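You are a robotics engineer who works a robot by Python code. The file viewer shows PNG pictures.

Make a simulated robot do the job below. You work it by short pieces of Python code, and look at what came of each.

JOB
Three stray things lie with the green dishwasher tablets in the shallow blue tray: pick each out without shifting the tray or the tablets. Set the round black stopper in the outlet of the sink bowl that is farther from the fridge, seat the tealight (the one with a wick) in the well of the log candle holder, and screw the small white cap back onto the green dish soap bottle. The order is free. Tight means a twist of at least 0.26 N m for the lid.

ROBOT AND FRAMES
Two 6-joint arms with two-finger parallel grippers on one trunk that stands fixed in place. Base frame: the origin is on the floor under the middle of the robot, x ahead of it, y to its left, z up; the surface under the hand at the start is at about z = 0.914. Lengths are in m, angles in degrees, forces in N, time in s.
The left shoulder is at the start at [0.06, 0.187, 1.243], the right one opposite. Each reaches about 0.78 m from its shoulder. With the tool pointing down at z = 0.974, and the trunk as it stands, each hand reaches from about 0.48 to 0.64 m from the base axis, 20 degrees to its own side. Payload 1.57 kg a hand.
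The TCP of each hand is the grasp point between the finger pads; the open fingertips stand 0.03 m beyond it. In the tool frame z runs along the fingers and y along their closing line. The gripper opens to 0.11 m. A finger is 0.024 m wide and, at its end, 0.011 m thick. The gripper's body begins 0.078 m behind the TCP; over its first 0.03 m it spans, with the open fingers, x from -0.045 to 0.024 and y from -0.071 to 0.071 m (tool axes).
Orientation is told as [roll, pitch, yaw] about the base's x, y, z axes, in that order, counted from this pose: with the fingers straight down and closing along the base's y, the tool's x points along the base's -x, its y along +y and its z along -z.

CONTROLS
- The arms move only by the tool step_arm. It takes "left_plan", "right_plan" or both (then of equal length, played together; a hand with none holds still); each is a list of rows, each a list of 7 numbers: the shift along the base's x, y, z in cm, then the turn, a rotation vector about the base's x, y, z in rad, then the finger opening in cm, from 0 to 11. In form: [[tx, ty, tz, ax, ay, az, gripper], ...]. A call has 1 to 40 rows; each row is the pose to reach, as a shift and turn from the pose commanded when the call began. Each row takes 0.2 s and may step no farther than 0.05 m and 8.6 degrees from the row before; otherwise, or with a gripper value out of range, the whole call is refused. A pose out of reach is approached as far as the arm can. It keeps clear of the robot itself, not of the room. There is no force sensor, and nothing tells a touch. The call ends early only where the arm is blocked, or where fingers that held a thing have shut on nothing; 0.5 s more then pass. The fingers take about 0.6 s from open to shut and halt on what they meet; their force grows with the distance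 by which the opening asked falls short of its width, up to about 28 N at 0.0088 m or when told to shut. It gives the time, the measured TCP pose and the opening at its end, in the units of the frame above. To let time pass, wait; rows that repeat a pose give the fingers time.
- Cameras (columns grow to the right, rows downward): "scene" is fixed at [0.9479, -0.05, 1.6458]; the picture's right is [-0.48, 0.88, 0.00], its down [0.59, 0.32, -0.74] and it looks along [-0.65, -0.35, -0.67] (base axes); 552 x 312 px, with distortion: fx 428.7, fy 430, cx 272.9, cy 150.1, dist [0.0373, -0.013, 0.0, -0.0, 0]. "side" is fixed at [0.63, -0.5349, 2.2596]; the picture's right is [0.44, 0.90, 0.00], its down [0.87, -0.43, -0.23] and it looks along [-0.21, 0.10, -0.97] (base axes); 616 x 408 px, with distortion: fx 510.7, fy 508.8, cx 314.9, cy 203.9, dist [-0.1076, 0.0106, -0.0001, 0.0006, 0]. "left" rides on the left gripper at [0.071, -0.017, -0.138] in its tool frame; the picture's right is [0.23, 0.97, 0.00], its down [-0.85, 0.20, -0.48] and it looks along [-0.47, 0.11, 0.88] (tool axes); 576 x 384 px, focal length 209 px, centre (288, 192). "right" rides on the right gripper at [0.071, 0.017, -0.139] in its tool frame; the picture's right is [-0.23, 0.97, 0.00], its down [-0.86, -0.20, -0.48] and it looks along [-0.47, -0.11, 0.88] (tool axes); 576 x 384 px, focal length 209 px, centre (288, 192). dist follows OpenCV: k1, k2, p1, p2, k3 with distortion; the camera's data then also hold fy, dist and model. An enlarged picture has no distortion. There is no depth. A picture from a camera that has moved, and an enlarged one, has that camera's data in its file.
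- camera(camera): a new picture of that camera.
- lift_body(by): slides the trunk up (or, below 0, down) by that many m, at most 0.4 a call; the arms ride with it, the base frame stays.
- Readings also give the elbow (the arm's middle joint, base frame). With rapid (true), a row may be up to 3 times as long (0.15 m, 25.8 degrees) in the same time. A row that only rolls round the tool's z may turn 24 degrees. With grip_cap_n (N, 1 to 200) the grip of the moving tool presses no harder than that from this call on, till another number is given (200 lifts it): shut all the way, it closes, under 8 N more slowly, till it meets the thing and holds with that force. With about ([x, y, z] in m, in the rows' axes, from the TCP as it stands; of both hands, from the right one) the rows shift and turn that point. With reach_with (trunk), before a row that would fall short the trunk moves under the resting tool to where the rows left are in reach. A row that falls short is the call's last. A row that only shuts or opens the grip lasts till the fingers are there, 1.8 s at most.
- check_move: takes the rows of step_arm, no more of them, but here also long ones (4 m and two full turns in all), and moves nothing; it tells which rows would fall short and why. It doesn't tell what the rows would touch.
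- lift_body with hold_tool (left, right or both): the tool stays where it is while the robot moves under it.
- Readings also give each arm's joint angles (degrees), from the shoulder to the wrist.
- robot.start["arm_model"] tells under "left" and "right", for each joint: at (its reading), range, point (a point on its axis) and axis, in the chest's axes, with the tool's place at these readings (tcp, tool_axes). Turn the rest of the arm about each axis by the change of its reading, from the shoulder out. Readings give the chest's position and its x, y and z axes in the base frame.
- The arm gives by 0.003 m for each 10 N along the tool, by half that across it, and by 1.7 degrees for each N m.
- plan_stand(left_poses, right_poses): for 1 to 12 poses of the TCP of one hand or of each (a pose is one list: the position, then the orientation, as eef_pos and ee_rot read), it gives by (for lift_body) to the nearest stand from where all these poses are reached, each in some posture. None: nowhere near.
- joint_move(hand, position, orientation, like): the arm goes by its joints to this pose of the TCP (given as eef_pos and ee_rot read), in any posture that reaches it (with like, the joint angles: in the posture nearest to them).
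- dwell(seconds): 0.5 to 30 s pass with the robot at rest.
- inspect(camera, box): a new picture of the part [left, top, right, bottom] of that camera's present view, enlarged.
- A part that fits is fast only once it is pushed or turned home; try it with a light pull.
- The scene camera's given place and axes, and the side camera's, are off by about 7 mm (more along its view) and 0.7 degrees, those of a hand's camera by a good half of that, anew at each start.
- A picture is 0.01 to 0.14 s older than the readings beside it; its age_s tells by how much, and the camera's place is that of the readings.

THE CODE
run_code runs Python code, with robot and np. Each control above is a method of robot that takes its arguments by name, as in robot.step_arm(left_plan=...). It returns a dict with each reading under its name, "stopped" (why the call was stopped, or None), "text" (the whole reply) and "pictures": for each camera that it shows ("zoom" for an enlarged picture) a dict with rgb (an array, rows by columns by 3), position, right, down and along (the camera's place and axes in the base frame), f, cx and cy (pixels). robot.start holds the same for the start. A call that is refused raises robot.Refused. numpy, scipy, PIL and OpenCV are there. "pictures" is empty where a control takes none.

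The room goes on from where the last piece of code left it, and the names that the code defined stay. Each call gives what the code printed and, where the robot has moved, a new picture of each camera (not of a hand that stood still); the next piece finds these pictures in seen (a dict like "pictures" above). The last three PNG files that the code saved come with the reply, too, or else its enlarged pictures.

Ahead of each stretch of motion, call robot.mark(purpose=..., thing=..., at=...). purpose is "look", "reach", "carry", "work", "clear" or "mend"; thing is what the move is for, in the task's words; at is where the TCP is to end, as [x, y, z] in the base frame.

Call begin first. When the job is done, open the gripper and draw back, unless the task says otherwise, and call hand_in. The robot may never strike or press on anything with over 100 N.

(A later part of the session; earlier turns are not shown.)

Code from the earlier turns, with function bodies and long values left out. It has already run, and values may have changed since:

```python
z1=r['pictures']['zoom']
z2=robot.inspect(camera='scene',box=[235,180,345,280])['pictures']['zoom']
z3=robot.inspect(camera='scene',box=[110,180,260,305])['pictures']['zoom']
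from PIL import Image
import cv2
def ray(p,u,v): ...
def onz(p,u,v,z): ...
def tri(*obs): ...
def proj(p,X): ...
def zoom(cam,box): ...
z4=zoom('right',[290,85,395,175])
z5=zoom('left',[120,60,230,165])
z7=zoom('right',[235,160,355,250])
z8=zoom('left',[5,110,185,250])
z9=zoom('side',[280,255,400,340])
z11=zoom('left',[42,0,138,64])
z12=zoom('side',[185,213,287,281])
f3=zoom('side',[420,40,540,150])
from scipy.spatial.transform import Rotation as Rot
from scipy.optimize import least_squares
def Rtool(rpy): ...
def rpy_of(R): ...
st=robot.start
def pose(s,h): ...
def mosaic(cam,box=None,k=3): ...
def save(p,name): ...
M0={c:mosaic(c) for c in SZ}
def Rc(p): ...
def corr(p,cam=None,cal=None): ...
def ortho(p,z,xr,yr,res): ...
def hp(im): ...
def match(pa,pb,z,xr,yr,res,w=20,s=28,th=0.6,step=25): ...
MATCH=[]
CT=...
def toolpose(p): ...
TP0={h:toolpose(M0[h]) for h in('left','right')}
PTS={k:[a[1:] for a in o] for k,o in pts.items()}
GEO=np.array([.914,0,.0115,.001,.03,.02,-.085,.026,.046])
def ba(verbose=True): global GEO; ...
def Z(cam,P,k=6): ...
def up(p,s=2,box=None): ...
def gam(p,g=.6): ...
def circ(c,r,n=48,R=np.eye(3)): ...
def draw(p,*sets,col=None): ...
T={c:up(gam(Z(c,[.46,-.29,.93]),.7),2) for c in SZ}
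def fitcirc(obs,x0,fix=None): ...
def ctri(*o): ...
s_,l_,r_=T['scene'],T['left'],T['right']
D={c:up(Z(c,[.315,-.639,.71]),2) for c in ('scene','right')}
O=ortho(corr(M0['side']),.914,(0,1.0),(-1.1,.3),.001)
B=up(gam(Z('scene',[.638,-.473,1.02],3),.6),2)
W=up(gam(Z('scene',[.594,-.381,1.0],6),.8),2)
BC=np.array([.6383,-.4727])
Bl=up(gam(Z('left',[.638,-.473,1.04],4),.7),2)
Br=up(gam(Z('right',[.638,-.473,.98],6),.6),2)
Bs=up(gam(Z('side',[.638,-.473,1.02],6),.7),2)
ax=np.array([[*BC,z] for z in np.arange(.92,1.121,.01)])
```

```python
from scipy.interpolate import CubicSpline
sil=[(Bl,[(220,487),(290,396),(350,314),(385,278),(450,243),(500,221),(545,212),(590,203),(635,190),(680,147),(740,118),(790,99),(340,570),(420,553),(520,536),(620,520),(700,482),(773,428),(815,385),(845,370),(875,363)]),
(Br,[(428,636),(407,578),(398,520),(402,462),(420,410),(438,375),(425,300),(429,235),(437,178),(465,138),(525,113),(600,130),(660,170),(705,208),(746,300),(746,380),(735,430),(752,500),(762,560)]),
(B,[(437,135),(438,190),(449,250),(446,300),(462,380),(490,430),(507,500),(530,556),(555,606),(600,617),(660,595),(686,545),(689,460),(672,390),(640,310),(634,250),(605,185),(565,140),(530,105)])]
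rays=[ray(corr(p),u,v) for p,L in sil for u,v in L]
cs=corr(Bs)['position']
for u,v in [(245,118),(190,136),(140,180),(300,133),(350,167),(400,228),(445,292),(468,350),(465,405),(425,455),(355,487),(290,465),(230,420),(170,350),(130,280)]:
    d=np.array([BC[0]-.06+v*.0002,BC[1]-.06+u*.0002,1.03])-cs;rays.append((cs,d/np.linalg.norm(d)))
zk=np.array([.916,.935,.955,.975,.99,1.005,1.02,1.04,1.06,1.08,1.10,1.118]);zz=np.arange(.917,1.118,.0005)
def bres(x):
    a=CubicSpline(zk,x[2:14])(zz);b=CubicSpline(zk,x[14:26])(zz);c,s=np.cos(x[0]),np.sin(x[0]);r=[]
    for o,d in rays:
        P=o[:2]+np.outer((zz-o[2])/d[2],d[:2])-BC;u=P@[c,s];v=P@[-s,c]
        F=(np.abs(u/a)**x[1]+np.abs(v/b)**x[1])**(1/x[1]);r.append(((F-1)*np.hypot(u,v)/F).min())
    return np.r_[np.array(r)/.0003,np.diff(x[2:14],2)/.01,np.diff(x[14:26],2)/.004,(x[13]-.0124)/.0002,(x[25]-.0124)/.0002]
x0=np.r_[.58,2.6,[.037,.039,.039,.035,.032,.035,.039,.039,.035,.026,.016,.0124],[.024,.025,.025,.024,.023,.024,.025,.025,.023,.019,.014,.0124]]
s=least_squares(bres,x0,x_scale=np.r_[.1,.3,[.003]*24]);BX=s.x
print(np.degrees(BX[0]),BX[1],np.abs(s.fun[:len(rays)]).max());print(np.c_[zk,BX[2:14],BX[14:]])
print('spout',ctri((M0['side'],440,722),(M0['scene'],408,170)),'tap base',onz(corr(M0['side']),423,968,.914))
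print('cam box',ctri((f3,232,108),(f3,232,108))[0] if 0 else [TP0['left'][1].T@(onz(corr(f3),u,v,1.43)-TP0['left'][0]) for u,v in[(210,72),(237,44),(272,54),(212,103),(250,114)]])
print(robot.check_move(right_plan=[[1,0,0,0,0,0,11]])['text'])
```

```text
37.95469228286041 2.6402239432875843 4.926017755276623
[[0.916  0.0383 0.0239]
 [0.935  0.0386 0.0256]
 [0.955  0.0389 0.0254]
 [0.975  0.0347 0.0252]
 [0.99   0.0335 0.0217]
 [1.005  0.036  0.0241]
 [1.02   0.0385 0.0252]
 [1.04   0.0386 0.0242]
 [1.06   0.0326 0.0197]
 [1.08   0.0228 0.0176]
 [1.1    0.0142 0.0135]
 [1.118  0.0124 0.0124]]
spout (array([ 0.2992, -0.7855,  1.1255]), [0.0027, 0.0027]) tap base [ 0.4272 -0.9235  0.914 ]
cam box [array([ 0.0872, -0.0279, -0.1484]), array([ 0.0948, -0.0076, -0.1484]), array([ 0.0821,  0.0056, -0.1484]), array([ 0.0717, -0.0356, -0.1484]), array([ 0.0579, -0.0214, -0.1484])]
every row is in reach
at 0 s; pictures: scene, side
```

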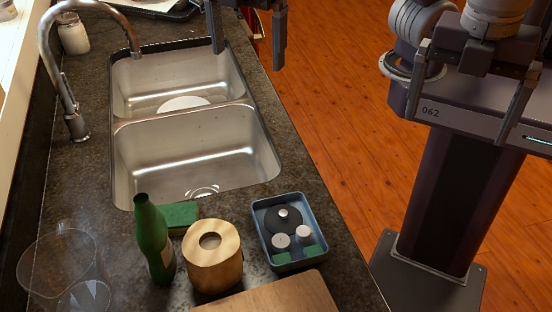

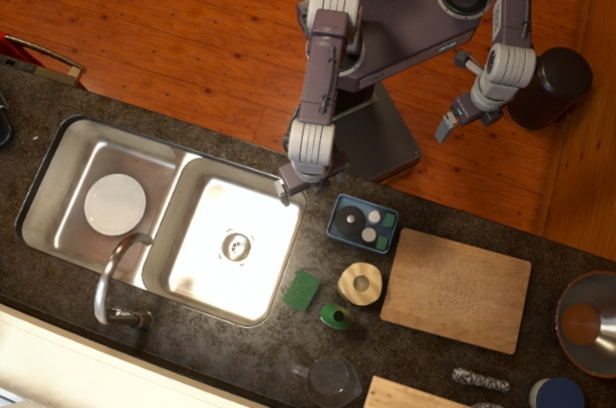

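```python
from scipy.spatial.transform import Slerp
AM=robot.start['arm_model'];LAST=robot.start
def fk(h,q,s=None):
    s=s or LAST;m=AM[h];R=np.eye(3);t=np.zeros(3);J=[]
    for i in range(7):
        a=np.array(m['axis'][i]);p=np.array(m['point'][i]);J.append(R@p+t)
        if not a.any(): continue
        Ri=Rot.from_rotvec(a/np.linalg.norm(a)*np.radians(q[i]-m['at'][i])).as_matrix();t=t+R@(p-Ri@p);R=R@Ri
    C=np.array(s['chest axes']).T;c=np.array(s['chest position'])
    return c+C@(R@m['tcp']+t),C@R@np.array(m['tool_axes']).T,[c+C@j for j in J]
def ik(h,p,R,q0):
    ix=[0,1,3,4,5,6]
    def r(x):
        q=np.zeros(7);q[ix]=x;a,b,_=fk(h,q);return np.r_[a-p,.2*Rot.from_matrix(b@R.T).as_rotvec()]
    s=least_squares(r,np.array(q0,float)[ix],method='lm');q=np.zeros(7);q[ix]=s.x;return q,np.linalg.norm(s.fun)
def Rz(a): return Rot.from_euler('z',a,degrees=True).as_matrix()
def ori(yaw,tilt=0): return Rtool([0,-tilt,yaw])
CMD={'left':[np.array([.4029,-.0607,1.2816]),ori(0),11.],'right':[np.array([.3844,-.4131,1.289]),Rtool([0,0,.1]),11.]}
def path(h,wps,start=None,sm=3):
    """wps: (pos,R,grip,step in m per row[,deg per row]); corners are blended"""
    cur=start or CMD[h];ts=[0];P=[cur[0]];Q=[Rot.from_matrix(cur[1]).as_quat()];G=[cur[2]]
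    for w in wps:
        p,R,g,v=w[:4];dv=w[4] if len(w)>4 else 8.0
        Ra=Rot.from_quat(Q[-1]);rv=(Rot.from_matrix(R)*Ra.inv()).as_rotvec();p0,g0,t0=P[-1],G[-1],ts[-1]
        dt=max(np.linalg.norm(p-p0)/v,np.degrees(np.linalg.norm(rv))/dv,1e-3);n=int(np.degrees(np.linalg.norm(rv))/5)+1
        for k in range(1,n+1):
            q=(Rot.from_rotvec(rv*k/n)*Ra).as_quat();Q.append(q if q@Q[-1]>0 else -q);P.append(p0+(p-p0)*k/n);G.append(g0+(g-g0)*k/n);ts.append(t0+dt*k/n)
    A=np.c_[P,Q,G];N=int(np.ceil(ts[-1]+sm-1e-6));ts=np.array(ts)*(N-sm)/ts[-1];out=[]
    for k in range(1,N+1):
        tt=np.linspace(k-sm,k,21);a=np.array([np.interp(tt,ts,A[:,i]).mean() for i in range(8)])
        out.append([a[:3],Rot.from_quat(a[3:7]).as_matrix(),float(a[7])])
    return out
def rows(h,pl): return [[*map(float,(p-CMD[h][0])*100),*map(float,Rot.from_matrix(R@CMD[h][1].T).as_rotvec()),float(np.clip(g,0,11))] for p,R,g in pl]
def sim(h,pl,q=None,every=4):
    q=np.array(LAST[h+'_joint angles']) if q is None else q;rg=np.array(AM[h]['range']);mx=0
    for i,(p,R,g) in enumerate(pl):
        q2,e=ik(h,p,R,q);mx=max(mx,np.abs(q2-q).max());q=q2
        bad=e>.001 or (q<rg[:,0]-.01).any() or (q>rg[:,1]+.01).any()
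        if bad or i%every==0 or i==len(pl)-1: print(i,p.round(3),q.round(0),'wrist',fk(h,q)[2][5].round(3),'BAD %.4f'%e if bad else '')
    print('rows',len(pl),'max joint step',round(mx,1));return q
def go(left=None,right=None,**kw):
    global LAST
    pl={h:list(v) for h,v in(('left',left),('right',right)) if v};n=max(len(v) for v in pl.values())
    for h in pl: pl[h]+=[pl[h][-1]]*(n-len(pl[h]))
    r=robot.step_arm(**{h+'_plan':rows(h,pl[h]) for h in pl},**kw);LAST=r
    if r['stopped']: print('STOPPED',r['text'])
    else:
        for h in pl: CMD[h]=list(pl[h][-1])
    for h in CMD:
        p,R=pose(r,h)
        print(h,'t',r['time'],p,r[h+'_ee_rot'],'gap',r[h+'_finger_gap'],'err mm',((p-CMD[h][0])*1000).round(1),'deg',np.degrees(Rot.from_matrix(R@CMD[h][1].T).as_rotvec()).round(2),r[h+'_joint angles'])
    return r
UP=np.array([0,0,1.])
# cap grasp (left)
CAP=np.array([.4524,-.262,.946]);Rcap=ori(-47,15)
tip=np.array([CAP[0],CAP[1],.9355])+.003*Rz(-47)[:,0]
Pcap=tip-.03*Rcap[:,2]
plL=path('left',[(Pcap+.09*UP+[-.01,.015,0],Rcap,4.6,.04),(Pcap+.035*UP,Rcap,4.6,.025)])
qL=sim('left',plL+[[Pcap,Rcap,4.6]])
print(robot.check_move(left_plan=rows('left',plL+[[Pcap,Rcap,4.6]]))['text'])
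# bottle grasp (right)
Rb=ori(-53,60);Pb=np.array([*BC,1.026])-.012*Rb[:,2]
plR=path('right',[(Pb-.09*Rb[:,2]+.02*UP,Rb,11,.04),(Pb,Rb,11,.015)])
qR=sim('right',plR)
HOLD=np.array([.43,-.035,1.03]);Rh=ori(55,60)
pl2=path('right',[(Pb+.115*UP,Rb,0,.025),(np.array([.58,-.27,1.15]),ori(-10,60),0,.035),(HOLD-.012*Rh[:,2],Rh,0,.035)],start=plR[-1])
sim('right',pl2,qR,2)
capT=Rcap.T@(CAP-Pcap)
cone=[[HOLD+[0,0,.12]-ori(y,15)@capT,ori(y,15),0] for y in np.arange(130,-210,-20)]
q=qL.copy();q[6]=160;sim('left',cone,q,1)
```

```text
0 [ 0.404 -0.065  1.276] [-36.  31.   0.  56.  -0.  93.  35.] wrist [ 0.402 -0.064  1.519] 
4 [ 0.42  -0.145  1.177] [-43.  40.   0.  63.  -1.  70.  22.] wrist [ 0.395 -0.128  1.418] 
8 [ 0.438 -0.235  1.06 ] [-48.  59.   0.  53.  -1.  53.   5.] wrist [ 0.397 -0.192  1.296] 
12 [ 0.449 -0.259  0.999] [-49.  73.   0.  39.  -1.  54.   2.] wrist [ 0.406 -0.212  1.234] 
13 [ 0.449 -0.259  0.964] [-49.  78.   0.  37.  -1.  51.   2.] wrist [ 0.406 -0.212  1.199] 
rows 14 max joint step 6.8
every row is in reach
0 [ 0.388 -0.413  1.286] [ 35.  23.   0.  67.   0.  89. -34.] wrist [ 0.384 -0.411  1.528] 
4 [ 0.454 -0.409  1.222] [28. 17.  0. 93. -3. 48. -9.] wrist [ 0.381 -0.358  1.448] 
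8 [ 0.534 -0.405  1.146] [ 15.  29.   0. 108. -85.  21.  99.] wrist [ 0.412 -0.282  1.316] 
12 [ 0.595 -0.415  1.084] [   8.   52.    0.   95. -111.   41.  143.] wrist [ 0.468 -0.247  1.205] 
16 [ 0.622 -0.451  1.046] [  12.   62.    0.   81. -112.   37.  140.] wrist [ 0.495 -0.283  1.168] 
19 [ 0.632 -0.464  1.032] [  14.   66.    0.   75. -111.   36.  137.] wrist [ 0.505 -0.296  1.154] 
rows 20 max joint step 40.4
0 [ 0.632 -0.464  1.037] [  14.   65.    0.   75. -110.   36.  137.] wrist [ 0.505 -0.296  1.158] 
2 [ 0.632 -0.464  1.069] [  14.   61.    0.   77. -106.   35.  132.] wrist [ 0.505 -0.296  1.191] 
4 [ 0.632 -0.463  1.118] [ 14.  54.   0.  79. -99.  34. 123.] wrist [ 0.504 -0.296  1.24 ] 
6 [ 0.624 -0.433  1.146] [  13.   45.    0.   90. -108.   30.  129.] wrist [ 0.477 -0.281  1.267] 
8 [ 0.606 -0.368  1.148] [  11.   37.    0.  107. -139.   28.  153.] wrist [ 0.427 -0.258  1.27 ] 
10 [ 0.588 -0.302  1.149] [   9.   31.    0.  119. -167.   30.  172.] wrist [ 0.386 -0.241  1.27 ] BAD 0.0000
11 [ 0.575 -0.271  1.144] [   9.   29.    0.  124. -179.   33.  180.] wrist [ 0.368 -0.236  1.266] BAD 0.0000
12 [ 0.56  -0.242  1.135] [   9.   29.    0.  129. -191.   38.  185.] wrist [ 0.35  -0.235  1.257] BAD 0.0000
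13 [ 0.542 -0.215  1.122] [  10.   30.    0.  133. -200.   44.  187.] wrist [ 0.333 -0.236  1.244] BAD 0.0000
14 [ 0.524 -0.189  1.109] [  11.   32.    0.  136. -208.   49.  187.] wrist [ 0.319 -0.237  1.231] BAD 0.0000
15 [ 0.506 -0.162  1.096] [  11.   34.    0.  138. -215.   53.  185.] wrist [ 0.309 -0.237  1.217] BAD 0.0000
16 [ 0.488 -0.136  1.083] [  11.   37.    0.  139. -221.   57.  183.] wrist [ 0.303 -0.236  1.204] BAD 0.0000
17 [ 0.47  -0.11   1.069] [  11.   40.    0.  140. -227.   60.  180.] wrist [ 0.299 -0.233  1.191] BAD 0.0000
18 [ 0.451 -0.083  1.056] [  10.   43.    0.  139. -232.   61.  178.] wrist [ 0.299 -0.228  1.178] BAD 0.0000
19 [ 0.436 -0.062  1.045] [   8.   46.    0.  138. -236.   62.  176.] wrist [ 0.301 -0.222  1.167] BAD 0.0000
20 [ 0.427 -0.048  1.038] [   7.   47.    0.  138. -238.   62.  175.] wrist [ 0.303 -0.218  1.16 ] BAD 0.0000
21 [ 0.424 -0.044  1.036] [   7.   48.    0.  137. -239.   62.  175.] wrist [ 0.303 -0.216  1.158] BAD 0.0000
rows 22 max joint step 15.9
0 [ 0.433 -0.039  1.168] [-34.  51.   0.  45.  -4.  98. 163.] wrist [ 0.473 -0.087  1.403] 
1 [ 0.432 -0.039  1.168] [-36.  47.   0.  52.  -8.  93. 147.] wrist [ 0.453 -0.099  1.403] 
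2 [ 0.43  -0.04   1.168] [-38.  43.   0.  61. -12.  86. 130.] wrist [ 0.43  -0.103  1.403] 
3 [ 0.428 -0.039  1.168] [-39.  37.   0.  71. -14.  77. 113.] wrist [ 0.407 -0.099  1.403] 
4 [ 0.427 -0.039  1.168] [-40.  32.   0.  80. -16.  69.  96.] wrist [ 0.386 -0.087  1.403] 
5 [ 0.426 -0.037  1.168] [-39.  28.   0.  88. -16.  60.  77.] wrist [ 0.371 -0.069  1.403] 
6 [ 0.425 -0.036  1.168] [-38.  24.   0.  94. -14.  53.  55.] wrist [ 0.363 -0.047  1.403] 
7 [ 0.425 -0.034  1.168] [-35.  21.   0.  98.  -8.  47.  30.] wrist [ 0.363 -0.023  1.403] 
8 [ 0.426 -0.033  1.168] [-31.  20.   0. 100.  -0.  45.   1.] wrist [ 0.371 -0.001  1.403] 
9 [ 0.427 -0.031  1.168] [-28.  21.   0.  99.   8.  47. -27.] wrist [0.387 0.017 1.403] 
10 [ 0.428 -0.031  1.168] [-25.  23.   0.  95.  14.  52. -53.] wrist [0.407 0.029 1.403] 
11 [ 0.43  -0.03   1.168] [-23.  27.   0.  89.  16.  59. -75.] wrist [0.43  0.033 1.403] 
12 [ 0.432 -0.031  1.168] [-22.  32.   0.  81.  16.  68. -94.] wrist [0.453 0.029 1.403] 
13 [ 0.433 -0.031  1.168] [ -22.   37.    0.   72.   15.   76. -112.] wrist [0.474 0.017 1.403] 
14 [ 0.434 -0.033  1.168] [ -24.   42.    0.   62.   12.   85. -128.] wrist [ 0.489 -0.001  1.403] 
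15 [ 0.435 -0.034  1.168] [ -26.   47.    0.   53.    9.   92. -145.] wrist [ 0.497 -0.023  1.403] 
16 [ 0.435 -0.036  1.168] [ -28.   51.    0.   46.    5.   98. -162.] wrist [ 0.497 -0.047  1.403] 
rows 17 max joint step 47.3
at 0 s; pictures: scene, side
```

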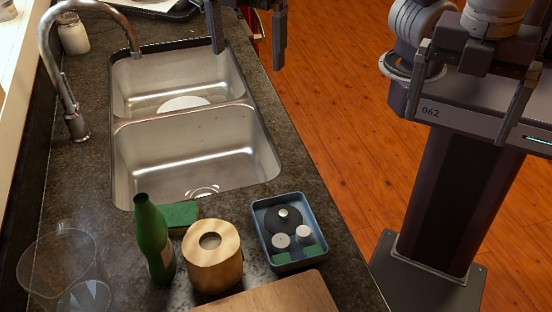

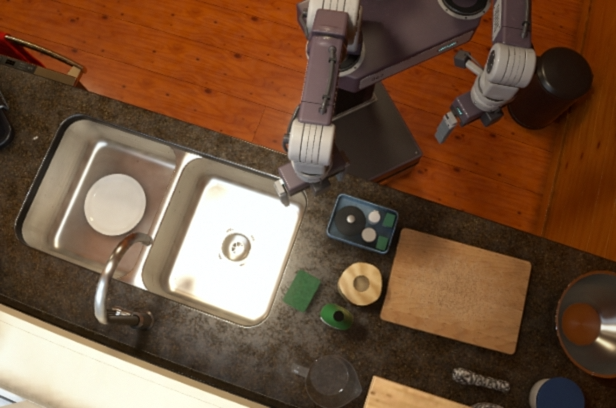

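```python
for H in ([.43,-.035,1.06],[.45,.0,1.06],[.45,.01,1.08],[.46,.04,1.08],[.47,.07,1.08],[.45,.04,1.10]):
  H=np.array(H)
  q=np.array([-25,45,0,50,0,95,170.]);mn=999
  for y in (160,150,170):
    q2,e=ik('left',H+[0,0,.125]-ori(y,15)@capT,ori(y,15),q);mn=min(mn,q2[3] if e<1e-4 else 0)
  print(H,'left min q4',round(mn))
  for t in(57,):
    for y in(35,45,55):
        R=ori(y,t);q,e=ik('right',H-.012*R[:,2],R,[5,45,0,135,-50,-50,0]);print('   ',t,y,q.round(0),fk('right',q)[2][3].round(3),fk('right',q)[2][5].round(3))
```

```text
[ 0.43  -0.035  1.06 ] left min q4 30
    57 35 [ -9.  37.   0. 151. -24. -64.  -4.] [ 0.255 -0.158  1.452] [ 0.255 -0.158  1.199]
    57 45 [ -0.  37.   0. 146. -43. -59.  -2.] [ 0.258 -0.186  1.452] [ 0.279 -0.186  1.199]
    57 55 [  5.  38.   0. 139. -62. -56.   3.] [ 0.261 -0.206  1.448] [ 0.307 -0.21   1.199]
[0.45 0.   1.06] left min q4 29
    57 35 [-17.  37.   0. 145. -18. -59.  -1.] [ 0.25  -0.13   1.451] [ 0.275 -0.123  1.199]
    57 45 [ -9.  38.   0. 141. -37. -56.   1.] [ 0.259 -0.157  1.449] [ 0.299 -0.151  1.199]
    57 55 [ -3.  39.   0. 134. -56. -53.   7.] [ 0.265 -0.178  1.445] [ 0.327 -0.175  1.199]
[0.45 0.01 1.08] left min q4 20
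    57 35 [-19.  32.   0. 145. -16. -54.   1.] [ 0.23  -0.128  1.468] [ 0.275 -0.113  1.219]
    57 45 [-11.  33.   0. 141. -37. -52.   4.] [ 0.24  -0.153  1.465] [ 0.299 -0.141  1.219]
    57 55 [ -5.  35.   0. 135. -56. -51.  10.] [ 0.249 -0.172  1.46 ] [ 0.327 -0.165  1.219]
[0.46 0.04 1.08] left min q4 25
    57 35 [-25.  33.   0. 140. -11. -50.   2.] [ 0.227 -0.11   1.464] [ 0.285 -0.083  1.219]
    57 45 [-17.  34.   0. 137. -31. -49.   6.] [ 0.239 -0.133  1.462] [ 0.309 -0.111  1.219]
    57 55 [-11.  36.   0. 131. -52. -48.  12.] [ 0.25  -0.152  1.456] [ 0.337 -0.135  1.219]
[0.47 0.07 1.08] left min q4 25
    57 35 [-30.  35.   0. 134.  -6. -46.   1.] [ 0.225 -0.093  1.459] [ 0.295 -0.053  1.219]
    57 45 [-22.  35.   0. 132. -27. -46.   7.] [ 0.238 -0.114  1.457] [ 0.319 -0.081  1.219]
    57 55 [-16.  37.   0. 127. -48. -45.  14.] [ 0.251 -0.133  1.452] [ 0.347 -0.105  1.219]
[0.45 0.04 1.1 ] left min q4 26
    57 35 [-26.  28.   0. 142. -10. -47.   2.] [ 0.206 -0.116  1.481] [ 0.275 -0.083  1.239]
    57 45 [-18.  29.   0. 139. -32. -47.   7.] [ 0.218 -0.137  1.478] [ 0.299 -0.111  1.239]
    57 55 [-11.  31.   0. 134. -53. -47.  15.] [ 0.231 -0.154  1.472] [ 0.327 -0.135  1.239]
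at 0 s; pictures: none, as the robot has not moved
```

```python
robot.mark(purpose='reach',thing='small white cap',at=Pcap.tolist())
plL=path('left',[(Pcap+.09*UP+[-.01,.015,0],Rcap,4.4,.04),(Pcap+.025*UP,Rcap,4.4,.022)])
r=go(left=plL);print(r['text'])
def pads(h,gap=None,T=None):
    p,R=T or CMD[h][:2];g=(CMD[h][2]/100 if gap is None else gap)/2+GEO[3]
    return np.array([p+R@[sx*GEO[2],sy*g,z] for sx in(-1,1) for sy in(-1,1) for z in (GEO[4],.02,.01)])
a=up(Z('left',CAP+[0,0,.01],3),2);b=up(gam(Z('scene',CAP+[0,0,.01],6),.7),2)
print(toolpose(a)[0],rpy_of(toolpose(a)[1]),CMD['left'][0])
for n,p in(('a',a),('b',b)): save(draw(p,circ(CAP-[0,0,.001],.0155),circ(CAP-[0,0,.027],.0155),pads('left')),n+'.png')
```

```text
left t 3.4 [ 0.4496 -0.258   0.9895] [0.1, -14.8, -47.0] gap 0.0451 err mm [0.4 0.5 0. ] deg [0.21 0.07 0.03] [-49.1, 72.9, 0.0, 40.5, -0.8, 51.6, 2.5]
right t 3.4 [ 0.3847 -0.4139  1.289 ] [0.1, 0.2, 0.2] gap 0.11 err mm [ 0.3 -0.8  0. ] deg [0.1 0.2 0.1] [34.7, 23.1, 0.0, 65.2, -0.1, 91.7, -34.8]
time: 3.4
left_eef_pos: [0.4496, -0.258, 0.9895]
left_ee_rot: [0.1, -14.8, -47.0]
left_finger_gap: 0.0451
left_joint angles: [-49.1, 72.9, 0.0, 40.5, -0.8, 51.6, 2.5]
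left_elbow: [0.2433, -0.026, 1.2945]
right_eef_pos: [0.3847, -0.4139, 1.289]
right_ee_rot: [0.1, 0.2, 0.2]
right_finger_gap: 0.11
right_joint angles: [34.7, 23.1, 0.0, 65.2, -0.1, 91.7, -34.8]
right_elbow: [0.1771, -0.2692, 1.4922]
left joints allow a turn about the tool's z of: [170.0, -170.0]
trunk travel left (down, up): [-0.771, 0.219]
chest position: [0.0008, -0.0031, 1.2436]
chest axes: [[1.0, 0.0, -0.0012], [0.0, 1.0, 0.0019], [0.0012, -0.0019, 1.0]]
[ 0.4481 -0.2576  0.9894] [  0.0147 -14.8609 -46.9126] [ 0.4492 -0.2585  0.9895]
at 3 s; pictures: scene, left, side, a.png, b.png
```

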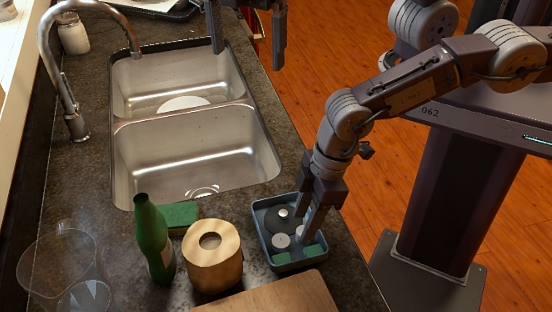

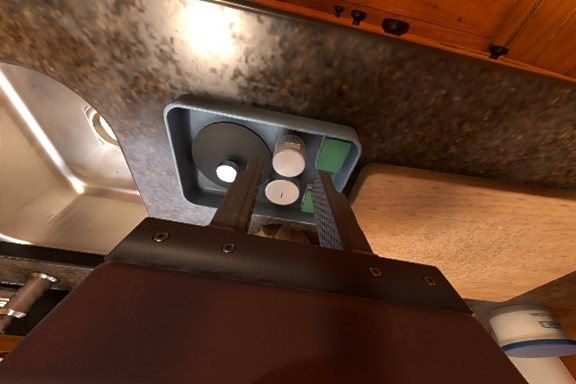

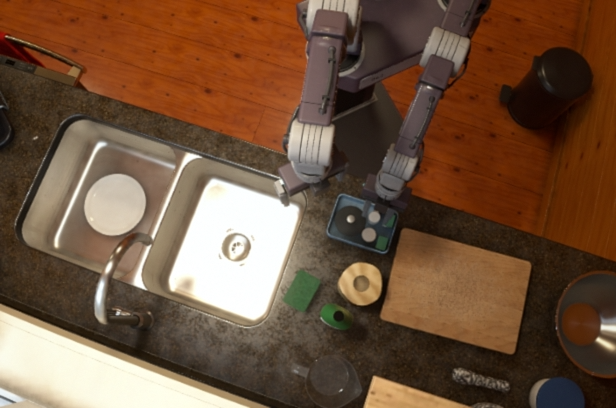

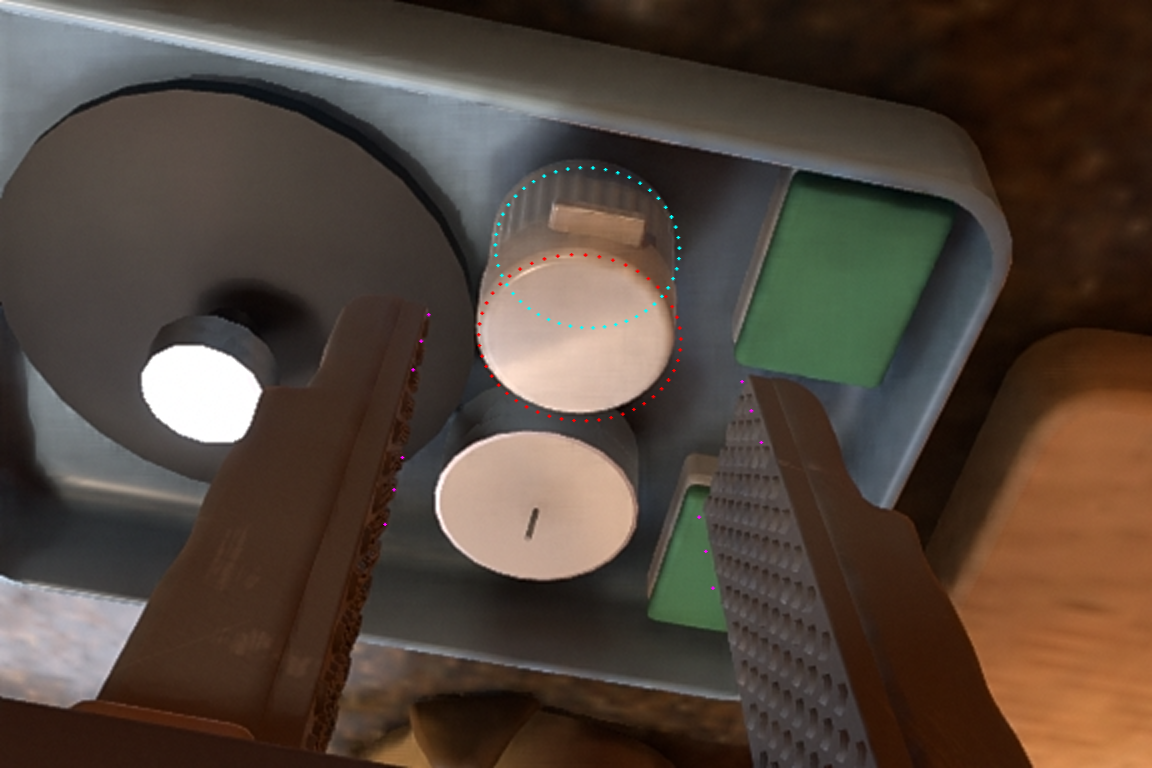

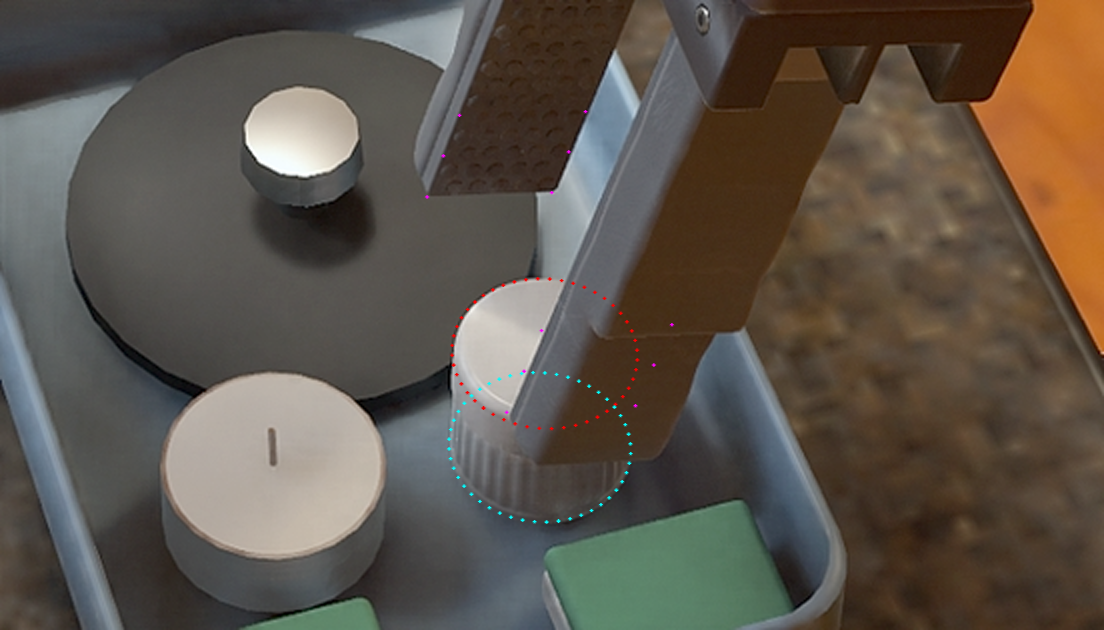

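```python
def setpose(p,T=None):
    T=T or CMD[p['cam']];t,R=CT[p['cam']];q=dict(p);q['position']=T[0]+T[1]@t;q['right'],q['down'],q['along']=(T[1]@R).T;return q
a1=a
pl=path('left',[(Pcap,Rcap,4.4,.009)],sm=2)+[[Pcap,Rcap,0.]]
r=go(left=pl)
a=setpose(up(Z('left',CAP,4),2));b=up(gam(Z('scene',CAP,6),.7),2)
for n,p in(('a',a),('b',b)): save(draw(p,circ(CAP-[0,0,.001],.0155),circ(CAP-[0,0,.027],.0155),pads('left',r['left_finger_gap'])),n+'.png')
aGrip=a
```

```text
left t 6.0 [ 0.4485 -0.2567  0.9641] [0.1, -14.8, -47.0] gap 0.0296 err mm [-0.7  1.8 -0.4] deg [0.21 0.07 0.03] [-49.1, 75.3, 0.0, 41.1, -0.8, 48.7, 2.5]
right t 6.0 [ 0.3847 -0.4138  1.289 ] [0.1, 0.2, 0.2] gap 0.11 err mm [ 0.3 -0.7  0. ] deg [0.1 0.2 0.1] [34.7, 23.1, 0.0, 65.2, -0.1, 91.7, -34.8]
at 6 s; pictures: scene, left, side, a.png, b.png
```

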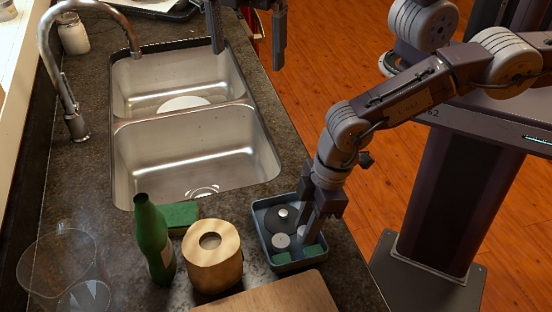

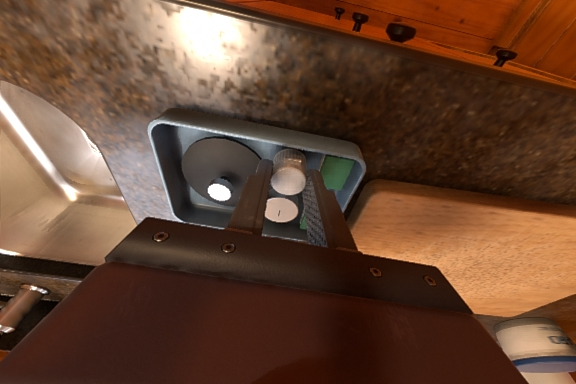

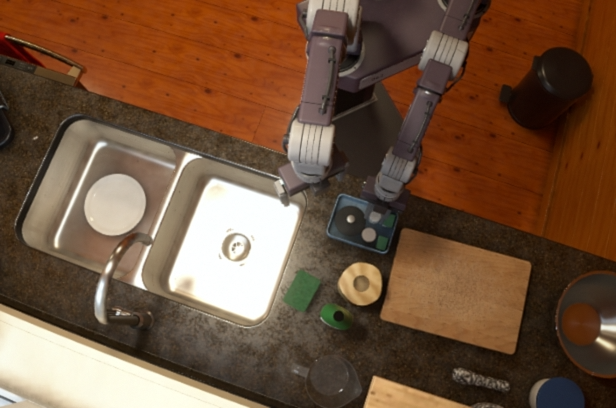

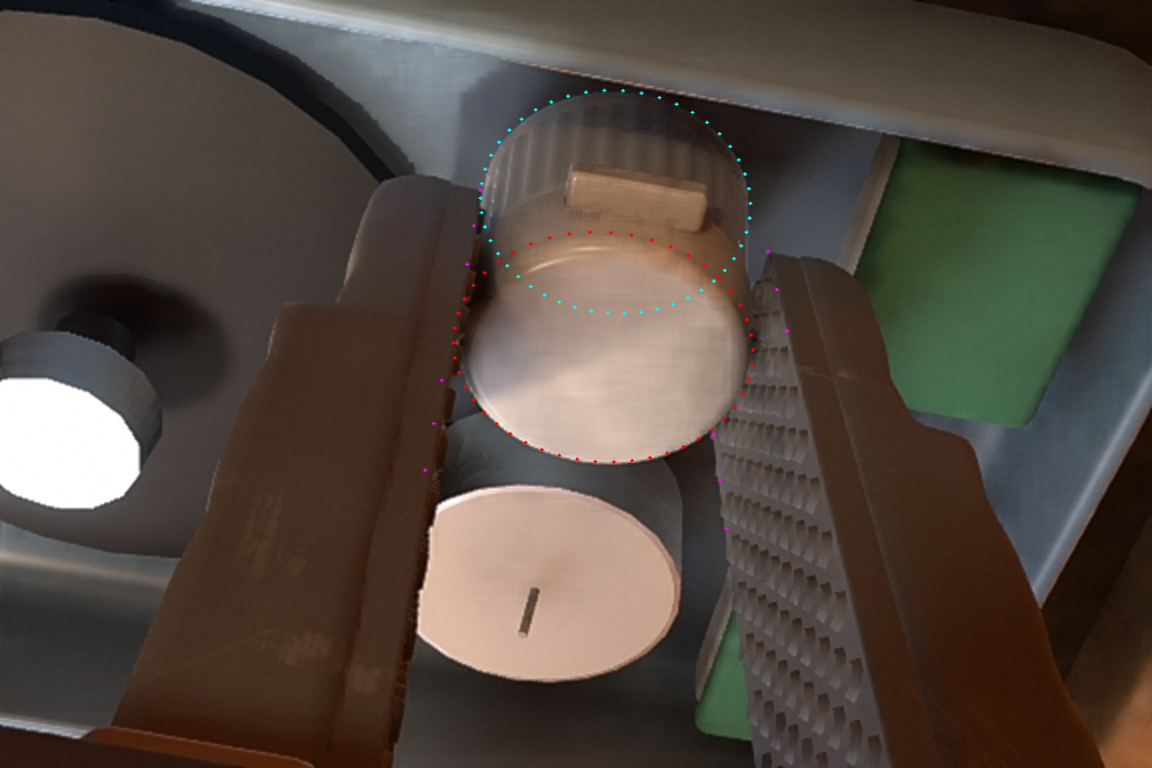

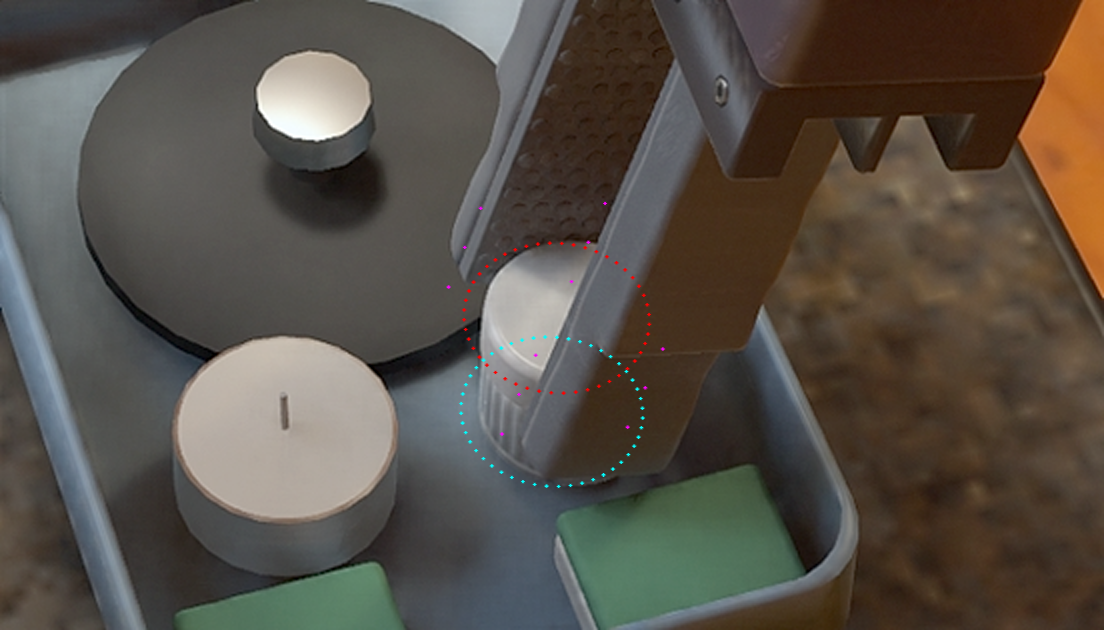

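```python
print(r['text'])
c=robot.camera(camera='left');print(c['text'],c.keys())
p=c['pictures']['left'];p['cam']='left';print(toolpose(p)[0],rpy_of(toolpose(p)[1]),CMD['left'][0])
print(fk('left',r['left_joint angles'])[0],fk('left',st['left_joint angles'],st)[0])
b2=up(gam(Z('scene',CAP,6),.7),2);b3=up(gam(Z('side',CAP,6),.7),2);b4=up(gam(Z('right',CAP,6),.7),2)
TEA=np.array([.4867,-.2953,.9345]);KNOB=np.array([.4294,-.32,.945])
for n,p in(('a',b2),('b',b3),('c',b4)): save(draw(p,circ(CAP-[0,0,.001],.0155),circ(CAP-[0,0,.027],.0155),pads('left',r['left_finger_gap']),circ(TEA,.019),circ(KNOB,.0102)),n+'.png')
```

```text
time: 6.0
left_eef_pos: [0.4485, -0.2567, 0.9641]
left_ee_rot: [0.1, -14.8, -47.0]
left_finger_gap: 0.0296
left_joint angles: [-49.1, 75.3, 0.0, 41.1, -0.8, 48.7, 2.5]
left_elbow: [0.2466, -0.0286, 1.2813]
right_eef_pos: [0.3847, -0.4138, 1.289]
right_ee_rot: [0.1, 0.2, 0.2]
right_finger_gap: 0.11
right_joint angles: [34.7, 23.1, 0.0, 65.2, -0.1, 91.7, -34.8]
right_elbow: [0.1794, -0.271, 1.4922]
left joints allow a turn about the tool's z of: [170.0, -170.0]
trunk travel left (down, up): [-0.771, 0.219]
chest position: [0.0008, -0.0031, 1.2436]
chest axes: [[1.0, 0.0, -0.0012], [0.0, 1.0, 0.0019], [0.0012, -0.0019, 1.0]]
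taken dict_keys(['stopped', 'text', 'taken', 'pictures'])
[ 0.4473 -0.2543  0.9652] [  0.0941 -14.6688 -46.9352] [ 0.4492 -0.2585  0.9645]
[ 0.4458 -0.2561  0.9672] [ 0.4019 -0.0584  1.2824]
at 6 s; pictures: a.png, b.png, c.png
```

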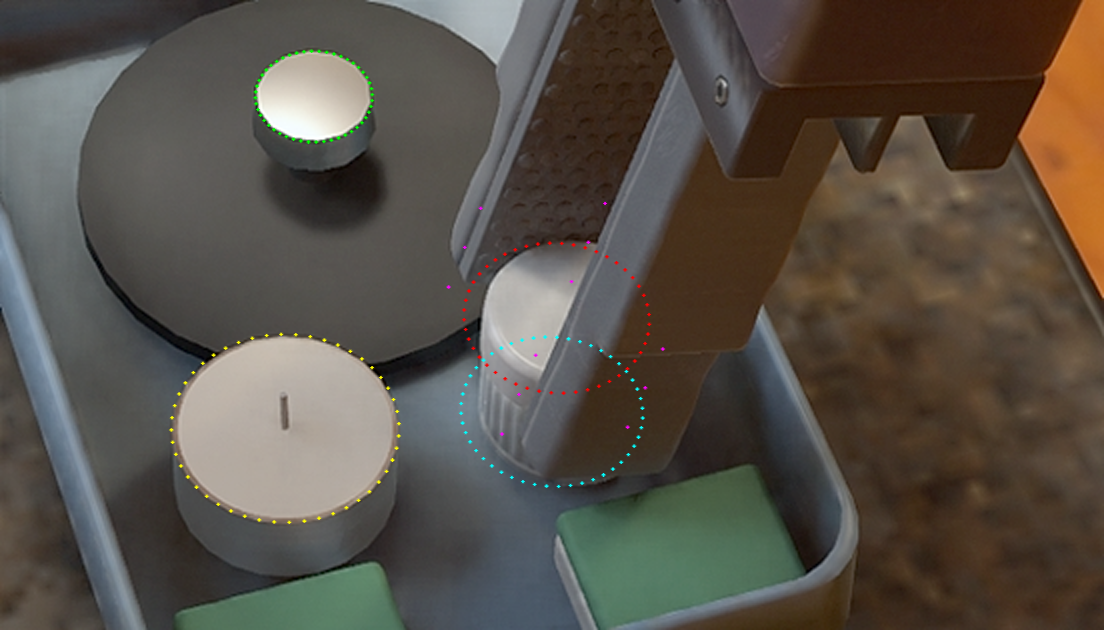

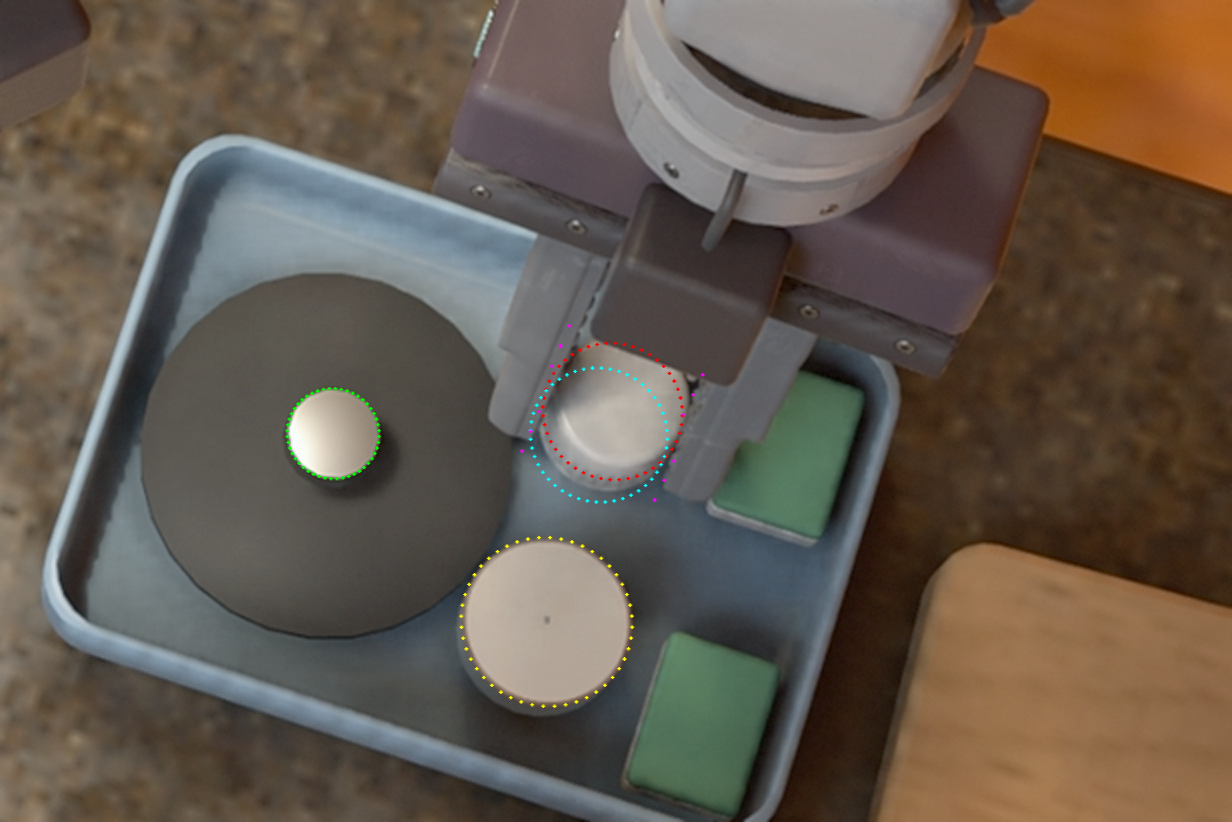

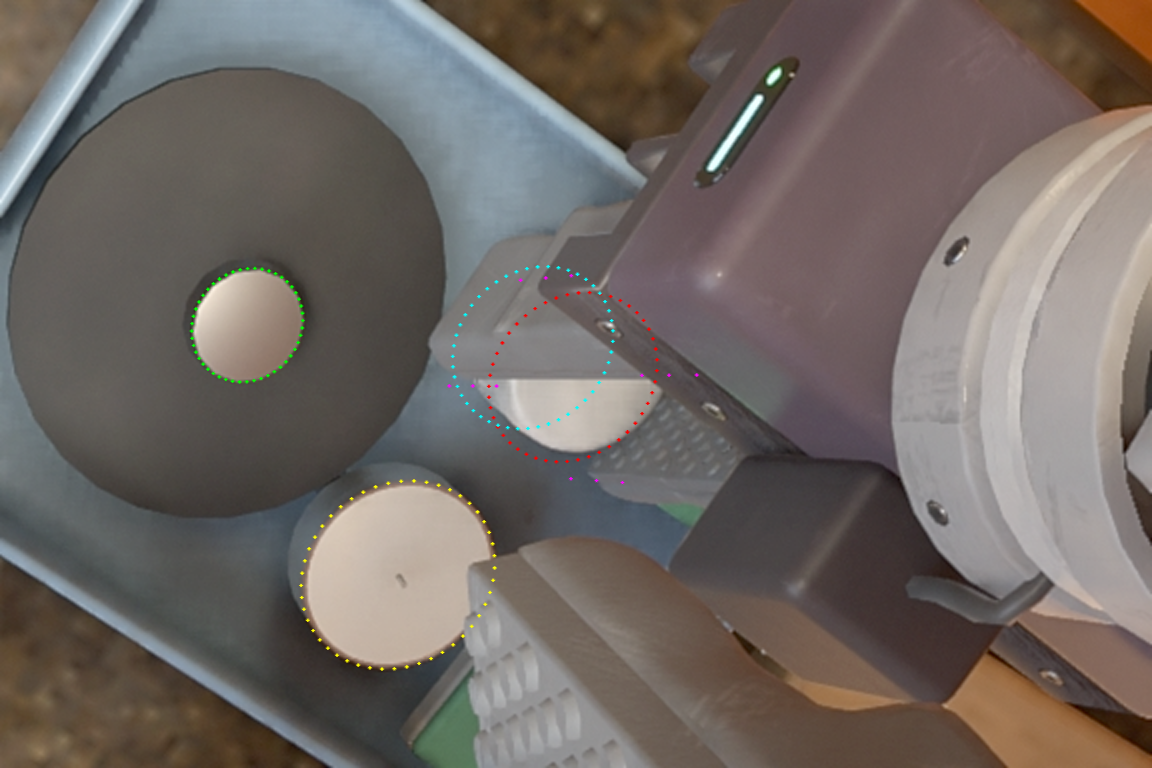

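```python
a2=up(Z('left',CAP,4),2)
a2=dict(aGrip,position=a2['position'],right=a2['right'],down=a2['down'],along=a2['along'])
PTS['wickb']=[(s_,453,404),(l_,535,532),(r_,566,526),(a1,535,510),(a2,535,591)]
PTS['wickt']=[(s_,452,371),(l_,514,536),(r_,571,533),(a1,528,540),(a2,523,636)]
PTS['knob'].append((a1,201.5,393.5))
for k in('wickb','wickt'):
    P=ctri(*PTS[k][:3])[0];print(k,P,proj(corr(a1),P),proj(corr(a2),P))
M1=mosaic('left',[0,0,576,256])
for c in('side','right','scene'):
    m=match(M0[c],M1,.914,(.1,.9),(-.7,.2),.001,s=8,step=15);print(c,len(m))
    if len(m)>12: MATCH.append((M0[c],M1,'c',m))
X=ba()
```

```text
wickb [ 0.4867 -0.2952  0.9343] [[538.2773 514.9758]] [[526.7349 597.797 ]]
wickt [ 0.4858 -0.2958  0.9417] [[529.5279 541.3829]] [[513.4769 639.3783]]
side 27
right 41
scene 24
scene [  3.   -0.3   6.    2.3 -13.6  10.3] [0.6 0.5 0.5 0.4 0.6 0.5]
side [ 0.6 -3.2 -0.7  2.   7.4  3.5] [0.5 0.5 0.7 0.4 0.4 0.6]
left [-0.  -3.4  2.9  2.7 -1.2  6.1] [0.1 0.4 0.4 0.4 0.4 0.5]
right [ 2.2 -3.  10.2 -1.7  5.1 -2.1] [0.1 0.4 0.5 0.4 0.4 0.5]
geo [ 0.9111  0.0008  0.0113  0.0002  0.0313  0.0225 -0.0841  0.0249  0.0453] [0.0005 0.0014 0.0001 0.0002 0.0007 0.0004 0.0006 0.0002 0.0003]
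{'prior': 0.96, 'm0scene-sidec': 0.29, 'm1scene-leftc': 0.52, 'm2scene-rightc': 0.27, 'm3side-leftc': 0.39, 'm4side-leftf': 0.57, 'm5side-rightc': 0.13, 'm6side-rightf': 0.72, 'm7left-rightc': 0.51, 'm8left-rightf': 0.51, 'm9side-leftc': 0.46, 'm10right-leftc': 0.66, 'm11scene-leftc': 0.49, 'fing': 1.17, 'screw': 0.27, 'pts': 1.08}
[-0.7 -0.6 -1.  -0.6 -0.3 -0.7  0.9  0.6  0.2 -0.4  0.1 -0.5 -0.3 -1.1
  0.6 -0.9  1.1 -2.4  1.6 -2.5  0.1 -2.1  1.  -1.  -0.2 -1.2  0.2 -1.9
 -0.9 -1.6  1.5 -2.1]
knob [ 0.4296 -0.3205  0.9425] [0.0003 0.0005 0.0008] [0.0002, 0.0006, 0.0003, 0.0003, 0.0012]
cap [ 0.4529 -0.2623  0.9422] [0.0005 0.0005 0.0012] [0.0003, 0.0006, 0.0008, 0.0001]
tea [ 0.4875 -0.2953  0.9313] [0.0005 0.0005 0.0012] [0.0, 0.0002, 0.0002, 0.0001]
well [ 0.595  -0.3813  1.0048] [0.0005 0.0005 0.0011] [0.0002, 0.0002, 0.0003, 0.0005]
neck [ 0.6394 -0.4724  1.1152] [0.0005 0.0006 0.0009] [0.0003, 0.0003, 0.0003]
grate [ 0.3161 -0.6389  0.677 ] [0.0005 0.0008 0.0016] [0.0, 0.0, 0.0]
wickb [ 0.4877 -0.2951  0.9313] [0.0002 0.0002 0.0006] [0.0003, 0.0004, 0.0003, 0.0013, 0.0004]
wickt [ 0.487  -0.2957  0.9392] [0.0002 0.0002 0.0006] [0.0003, 0.0005, 0.0004, 0.0011, 0.0005]
at 6 s; pictures: 127_zoom.png, 128_zoom.png, 129_zoom.png
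```

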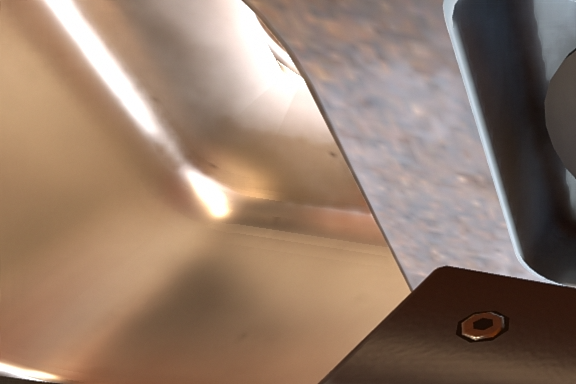

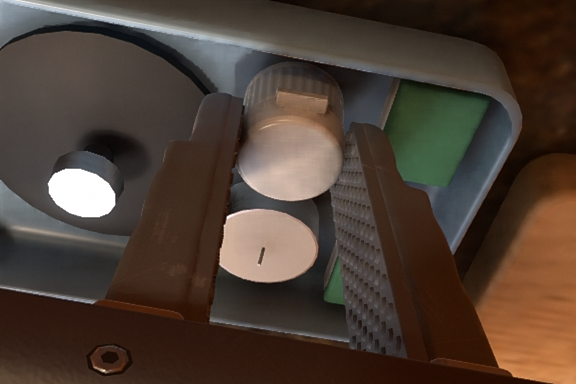

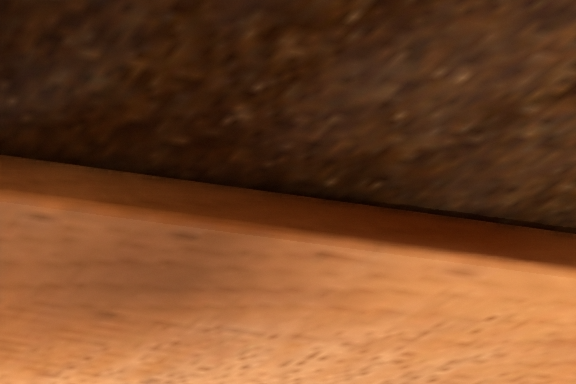

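```python
extra=MATCH[9:];del MATCH[9:]
PTS['wickb']=PTS['wickb'][:3];PTS['wickt']=PTS['wickt'][:3];PTS['knob']=PTS['knob'][:4]
X=ba(False);print(GEO,X['knob'])
def locate(p,extra_pts=(),refs=('side','right','scene'),xr=(.1,.9),yr=(-.9,.2),verbose=True):
    """true tool pose at a hand picture from the counter texture and known points"""
    P=[];UV=[]
    for c in refs:
        m=match(M0[c],p,GEO[0],xr,yr,.001,s=8,step=15)
        for k in m: P.append(onz(corr(M0[c]),k[0],k[1],GEO[0]));UV.append(k[2:])
    T0=toolpose(p)
    def TT(x): return T0[0]+x[:3],Rot.from_rotvec(x[3:]).as_matrix()@T0[1]
    def r(x):
        o=[x/[.002,.002,.002,.003,.003,.003]]
        if P:o.append(((proj(corr(setpose(p,TT(x))),np.array(P))-UV)/2).ravel())
        for q,Xw,u,v in extra_pts:o.append((proj(corr(setpose(q,TT(x))),Xw)[0]-[u,v])/2)
        return np.concatenate(o)
    s=least_squares(r,np.zeros(6),x_scale=.001,loss='soft_l1')
    if verbose: print('located',len(P),'pts rms',np.sqrt((s.fun[6:]**2).mean()).round(2),TT(s.x)[0],rpy_of(TT(s.x)[1]),'vs camera reading',(s.x*1000).round(1))
    return TT(s.x)
T1=locate(a1,[(a1,X['wickb'],535,510),(a1,X['wickt'],528,540),(a1,X['knob'],201.5,393.5),(a1,np.array([.479,-.2487,.9307]),735,362),(a1,np.array([.4339,-.2534,.9409]),551,204)],refs=())
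T2=locate(M1,[(a2,X['wickb'],535,591),(a2,X['wickt'],523,636)])
```

```text
[ 0.9143  0.0029  0.0114  0.0008  0.0302  0.0233 -0.0868  0.025   0.0456] [ 0.4294 -0.32    0.9448]
located 0 pts rms 0.71 [ 0.4494 -0.2577  0.9893] [ -0.0106 -14.8565 -46.9586] vs camera reading [ 1.3 -0.1 -0.1 -0.2  0.4 -0.9]
located 89 pts rms 0.26 [ 0.4477 -0.2558  0.9657] [  0.0659 -14.5384 -46.985 ] vs camera reading [ 0.4 -1.5  0.4  1.3  1.9 -1. ]
at 6 s; pictures: none, as the robot has not moved
```

```python
HOLD=np.array([.455,.06,1.065]);NECKZ=HOLD[2]+(1.1183-1.026)
capT=Rcap.T@(CAP-Pcap)
def lp(c,yaw,t=15): R=ori(yaw,t);return np.array(c)-R@capT,R
WAIT=np.array([.40,.09,NECKZ+.02+.028])
pl=path('left',[(Pcap+.045*UP+[-.003,.003,0],Rcap,0,.02),(*lp([.43,-.17,1.11],0),0,.035),(*lp([.40,-.02,1.19],75),0,.035),(*lp(WAIT,150),0,.035)])
sim('left',pl);c=robot.check_move(left_plan=rows('left',pl))['text'];print(c)
if 'every row is in reach' in c:
    robot.mark(purpose='carry',thing='small white cap',at=pl[-1][0].tolist())
    r=go(left=pl)
    M2=mosaic('left');print(toolpose(M2)[0],rpy_of(toolpose(M2)[1]),CMD['left'][0]);save(M2,'a.png')
```

```text
0 [ 0.449 -0.258  0.968] [-49.  77.   0.  38.  -1.  50.   2.] wrist [ 0.406 -0.212  1.203] 
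4 [ 0.442 -0.237  1.034] [-49.  62.   0.  54.  -4.  50.  14.] wrist [ 0.392 -0.2    1.269] 
8 [ 0.428 -0.18   1.113] [-50.  46.   0.  68. -13.  56.  50.] wrist [ 0.365 -0.174  1.348] 
12 [ 0.416 -0.119  1.157] [-48.  38.   0.  73. -16.  66.  81.] wrist [ 0.36  -0.147  1.391] 
16 [ 0.405 -0.057  1.191] [-43.  32.   0.  75. -15.  76. 106.] wrist [ 0.372 -0.11   1.425] 
20 [ 0.4   -0.002  1.212] [-36.  30.   0.  74. -12.  85. 129.] wrist [ 0.4   -0.065  1.446] 
24 [0.402 0.046 1.218] [-27.  30.   0.  73.  -8.  90. 150.] wrist [ 0.436 -0.007  1.453] 
28 [0.404 0.085 1.223] [-19.  29.   0.  73.  -3.  93. 167.] wrist [0.458 0.053 1.458] 
29 [0.404 0.088 1.224] [-18.  29.   0.  73.  -3.  93. 168.] wrist [0.459 0.056 1.459] 
rows 30 max joint step 9.5
left hand would fall short: row 27, 28, 29, 30 (row 27: joint 6 at its end (1 is at the shoulder); short by 0.003 m and 32.0 degrees; another posture of the arm reaches the last pose; with reach_with the robot looks for a place from which the rows are in reach)
at 6 s; pictures: scene, side
```

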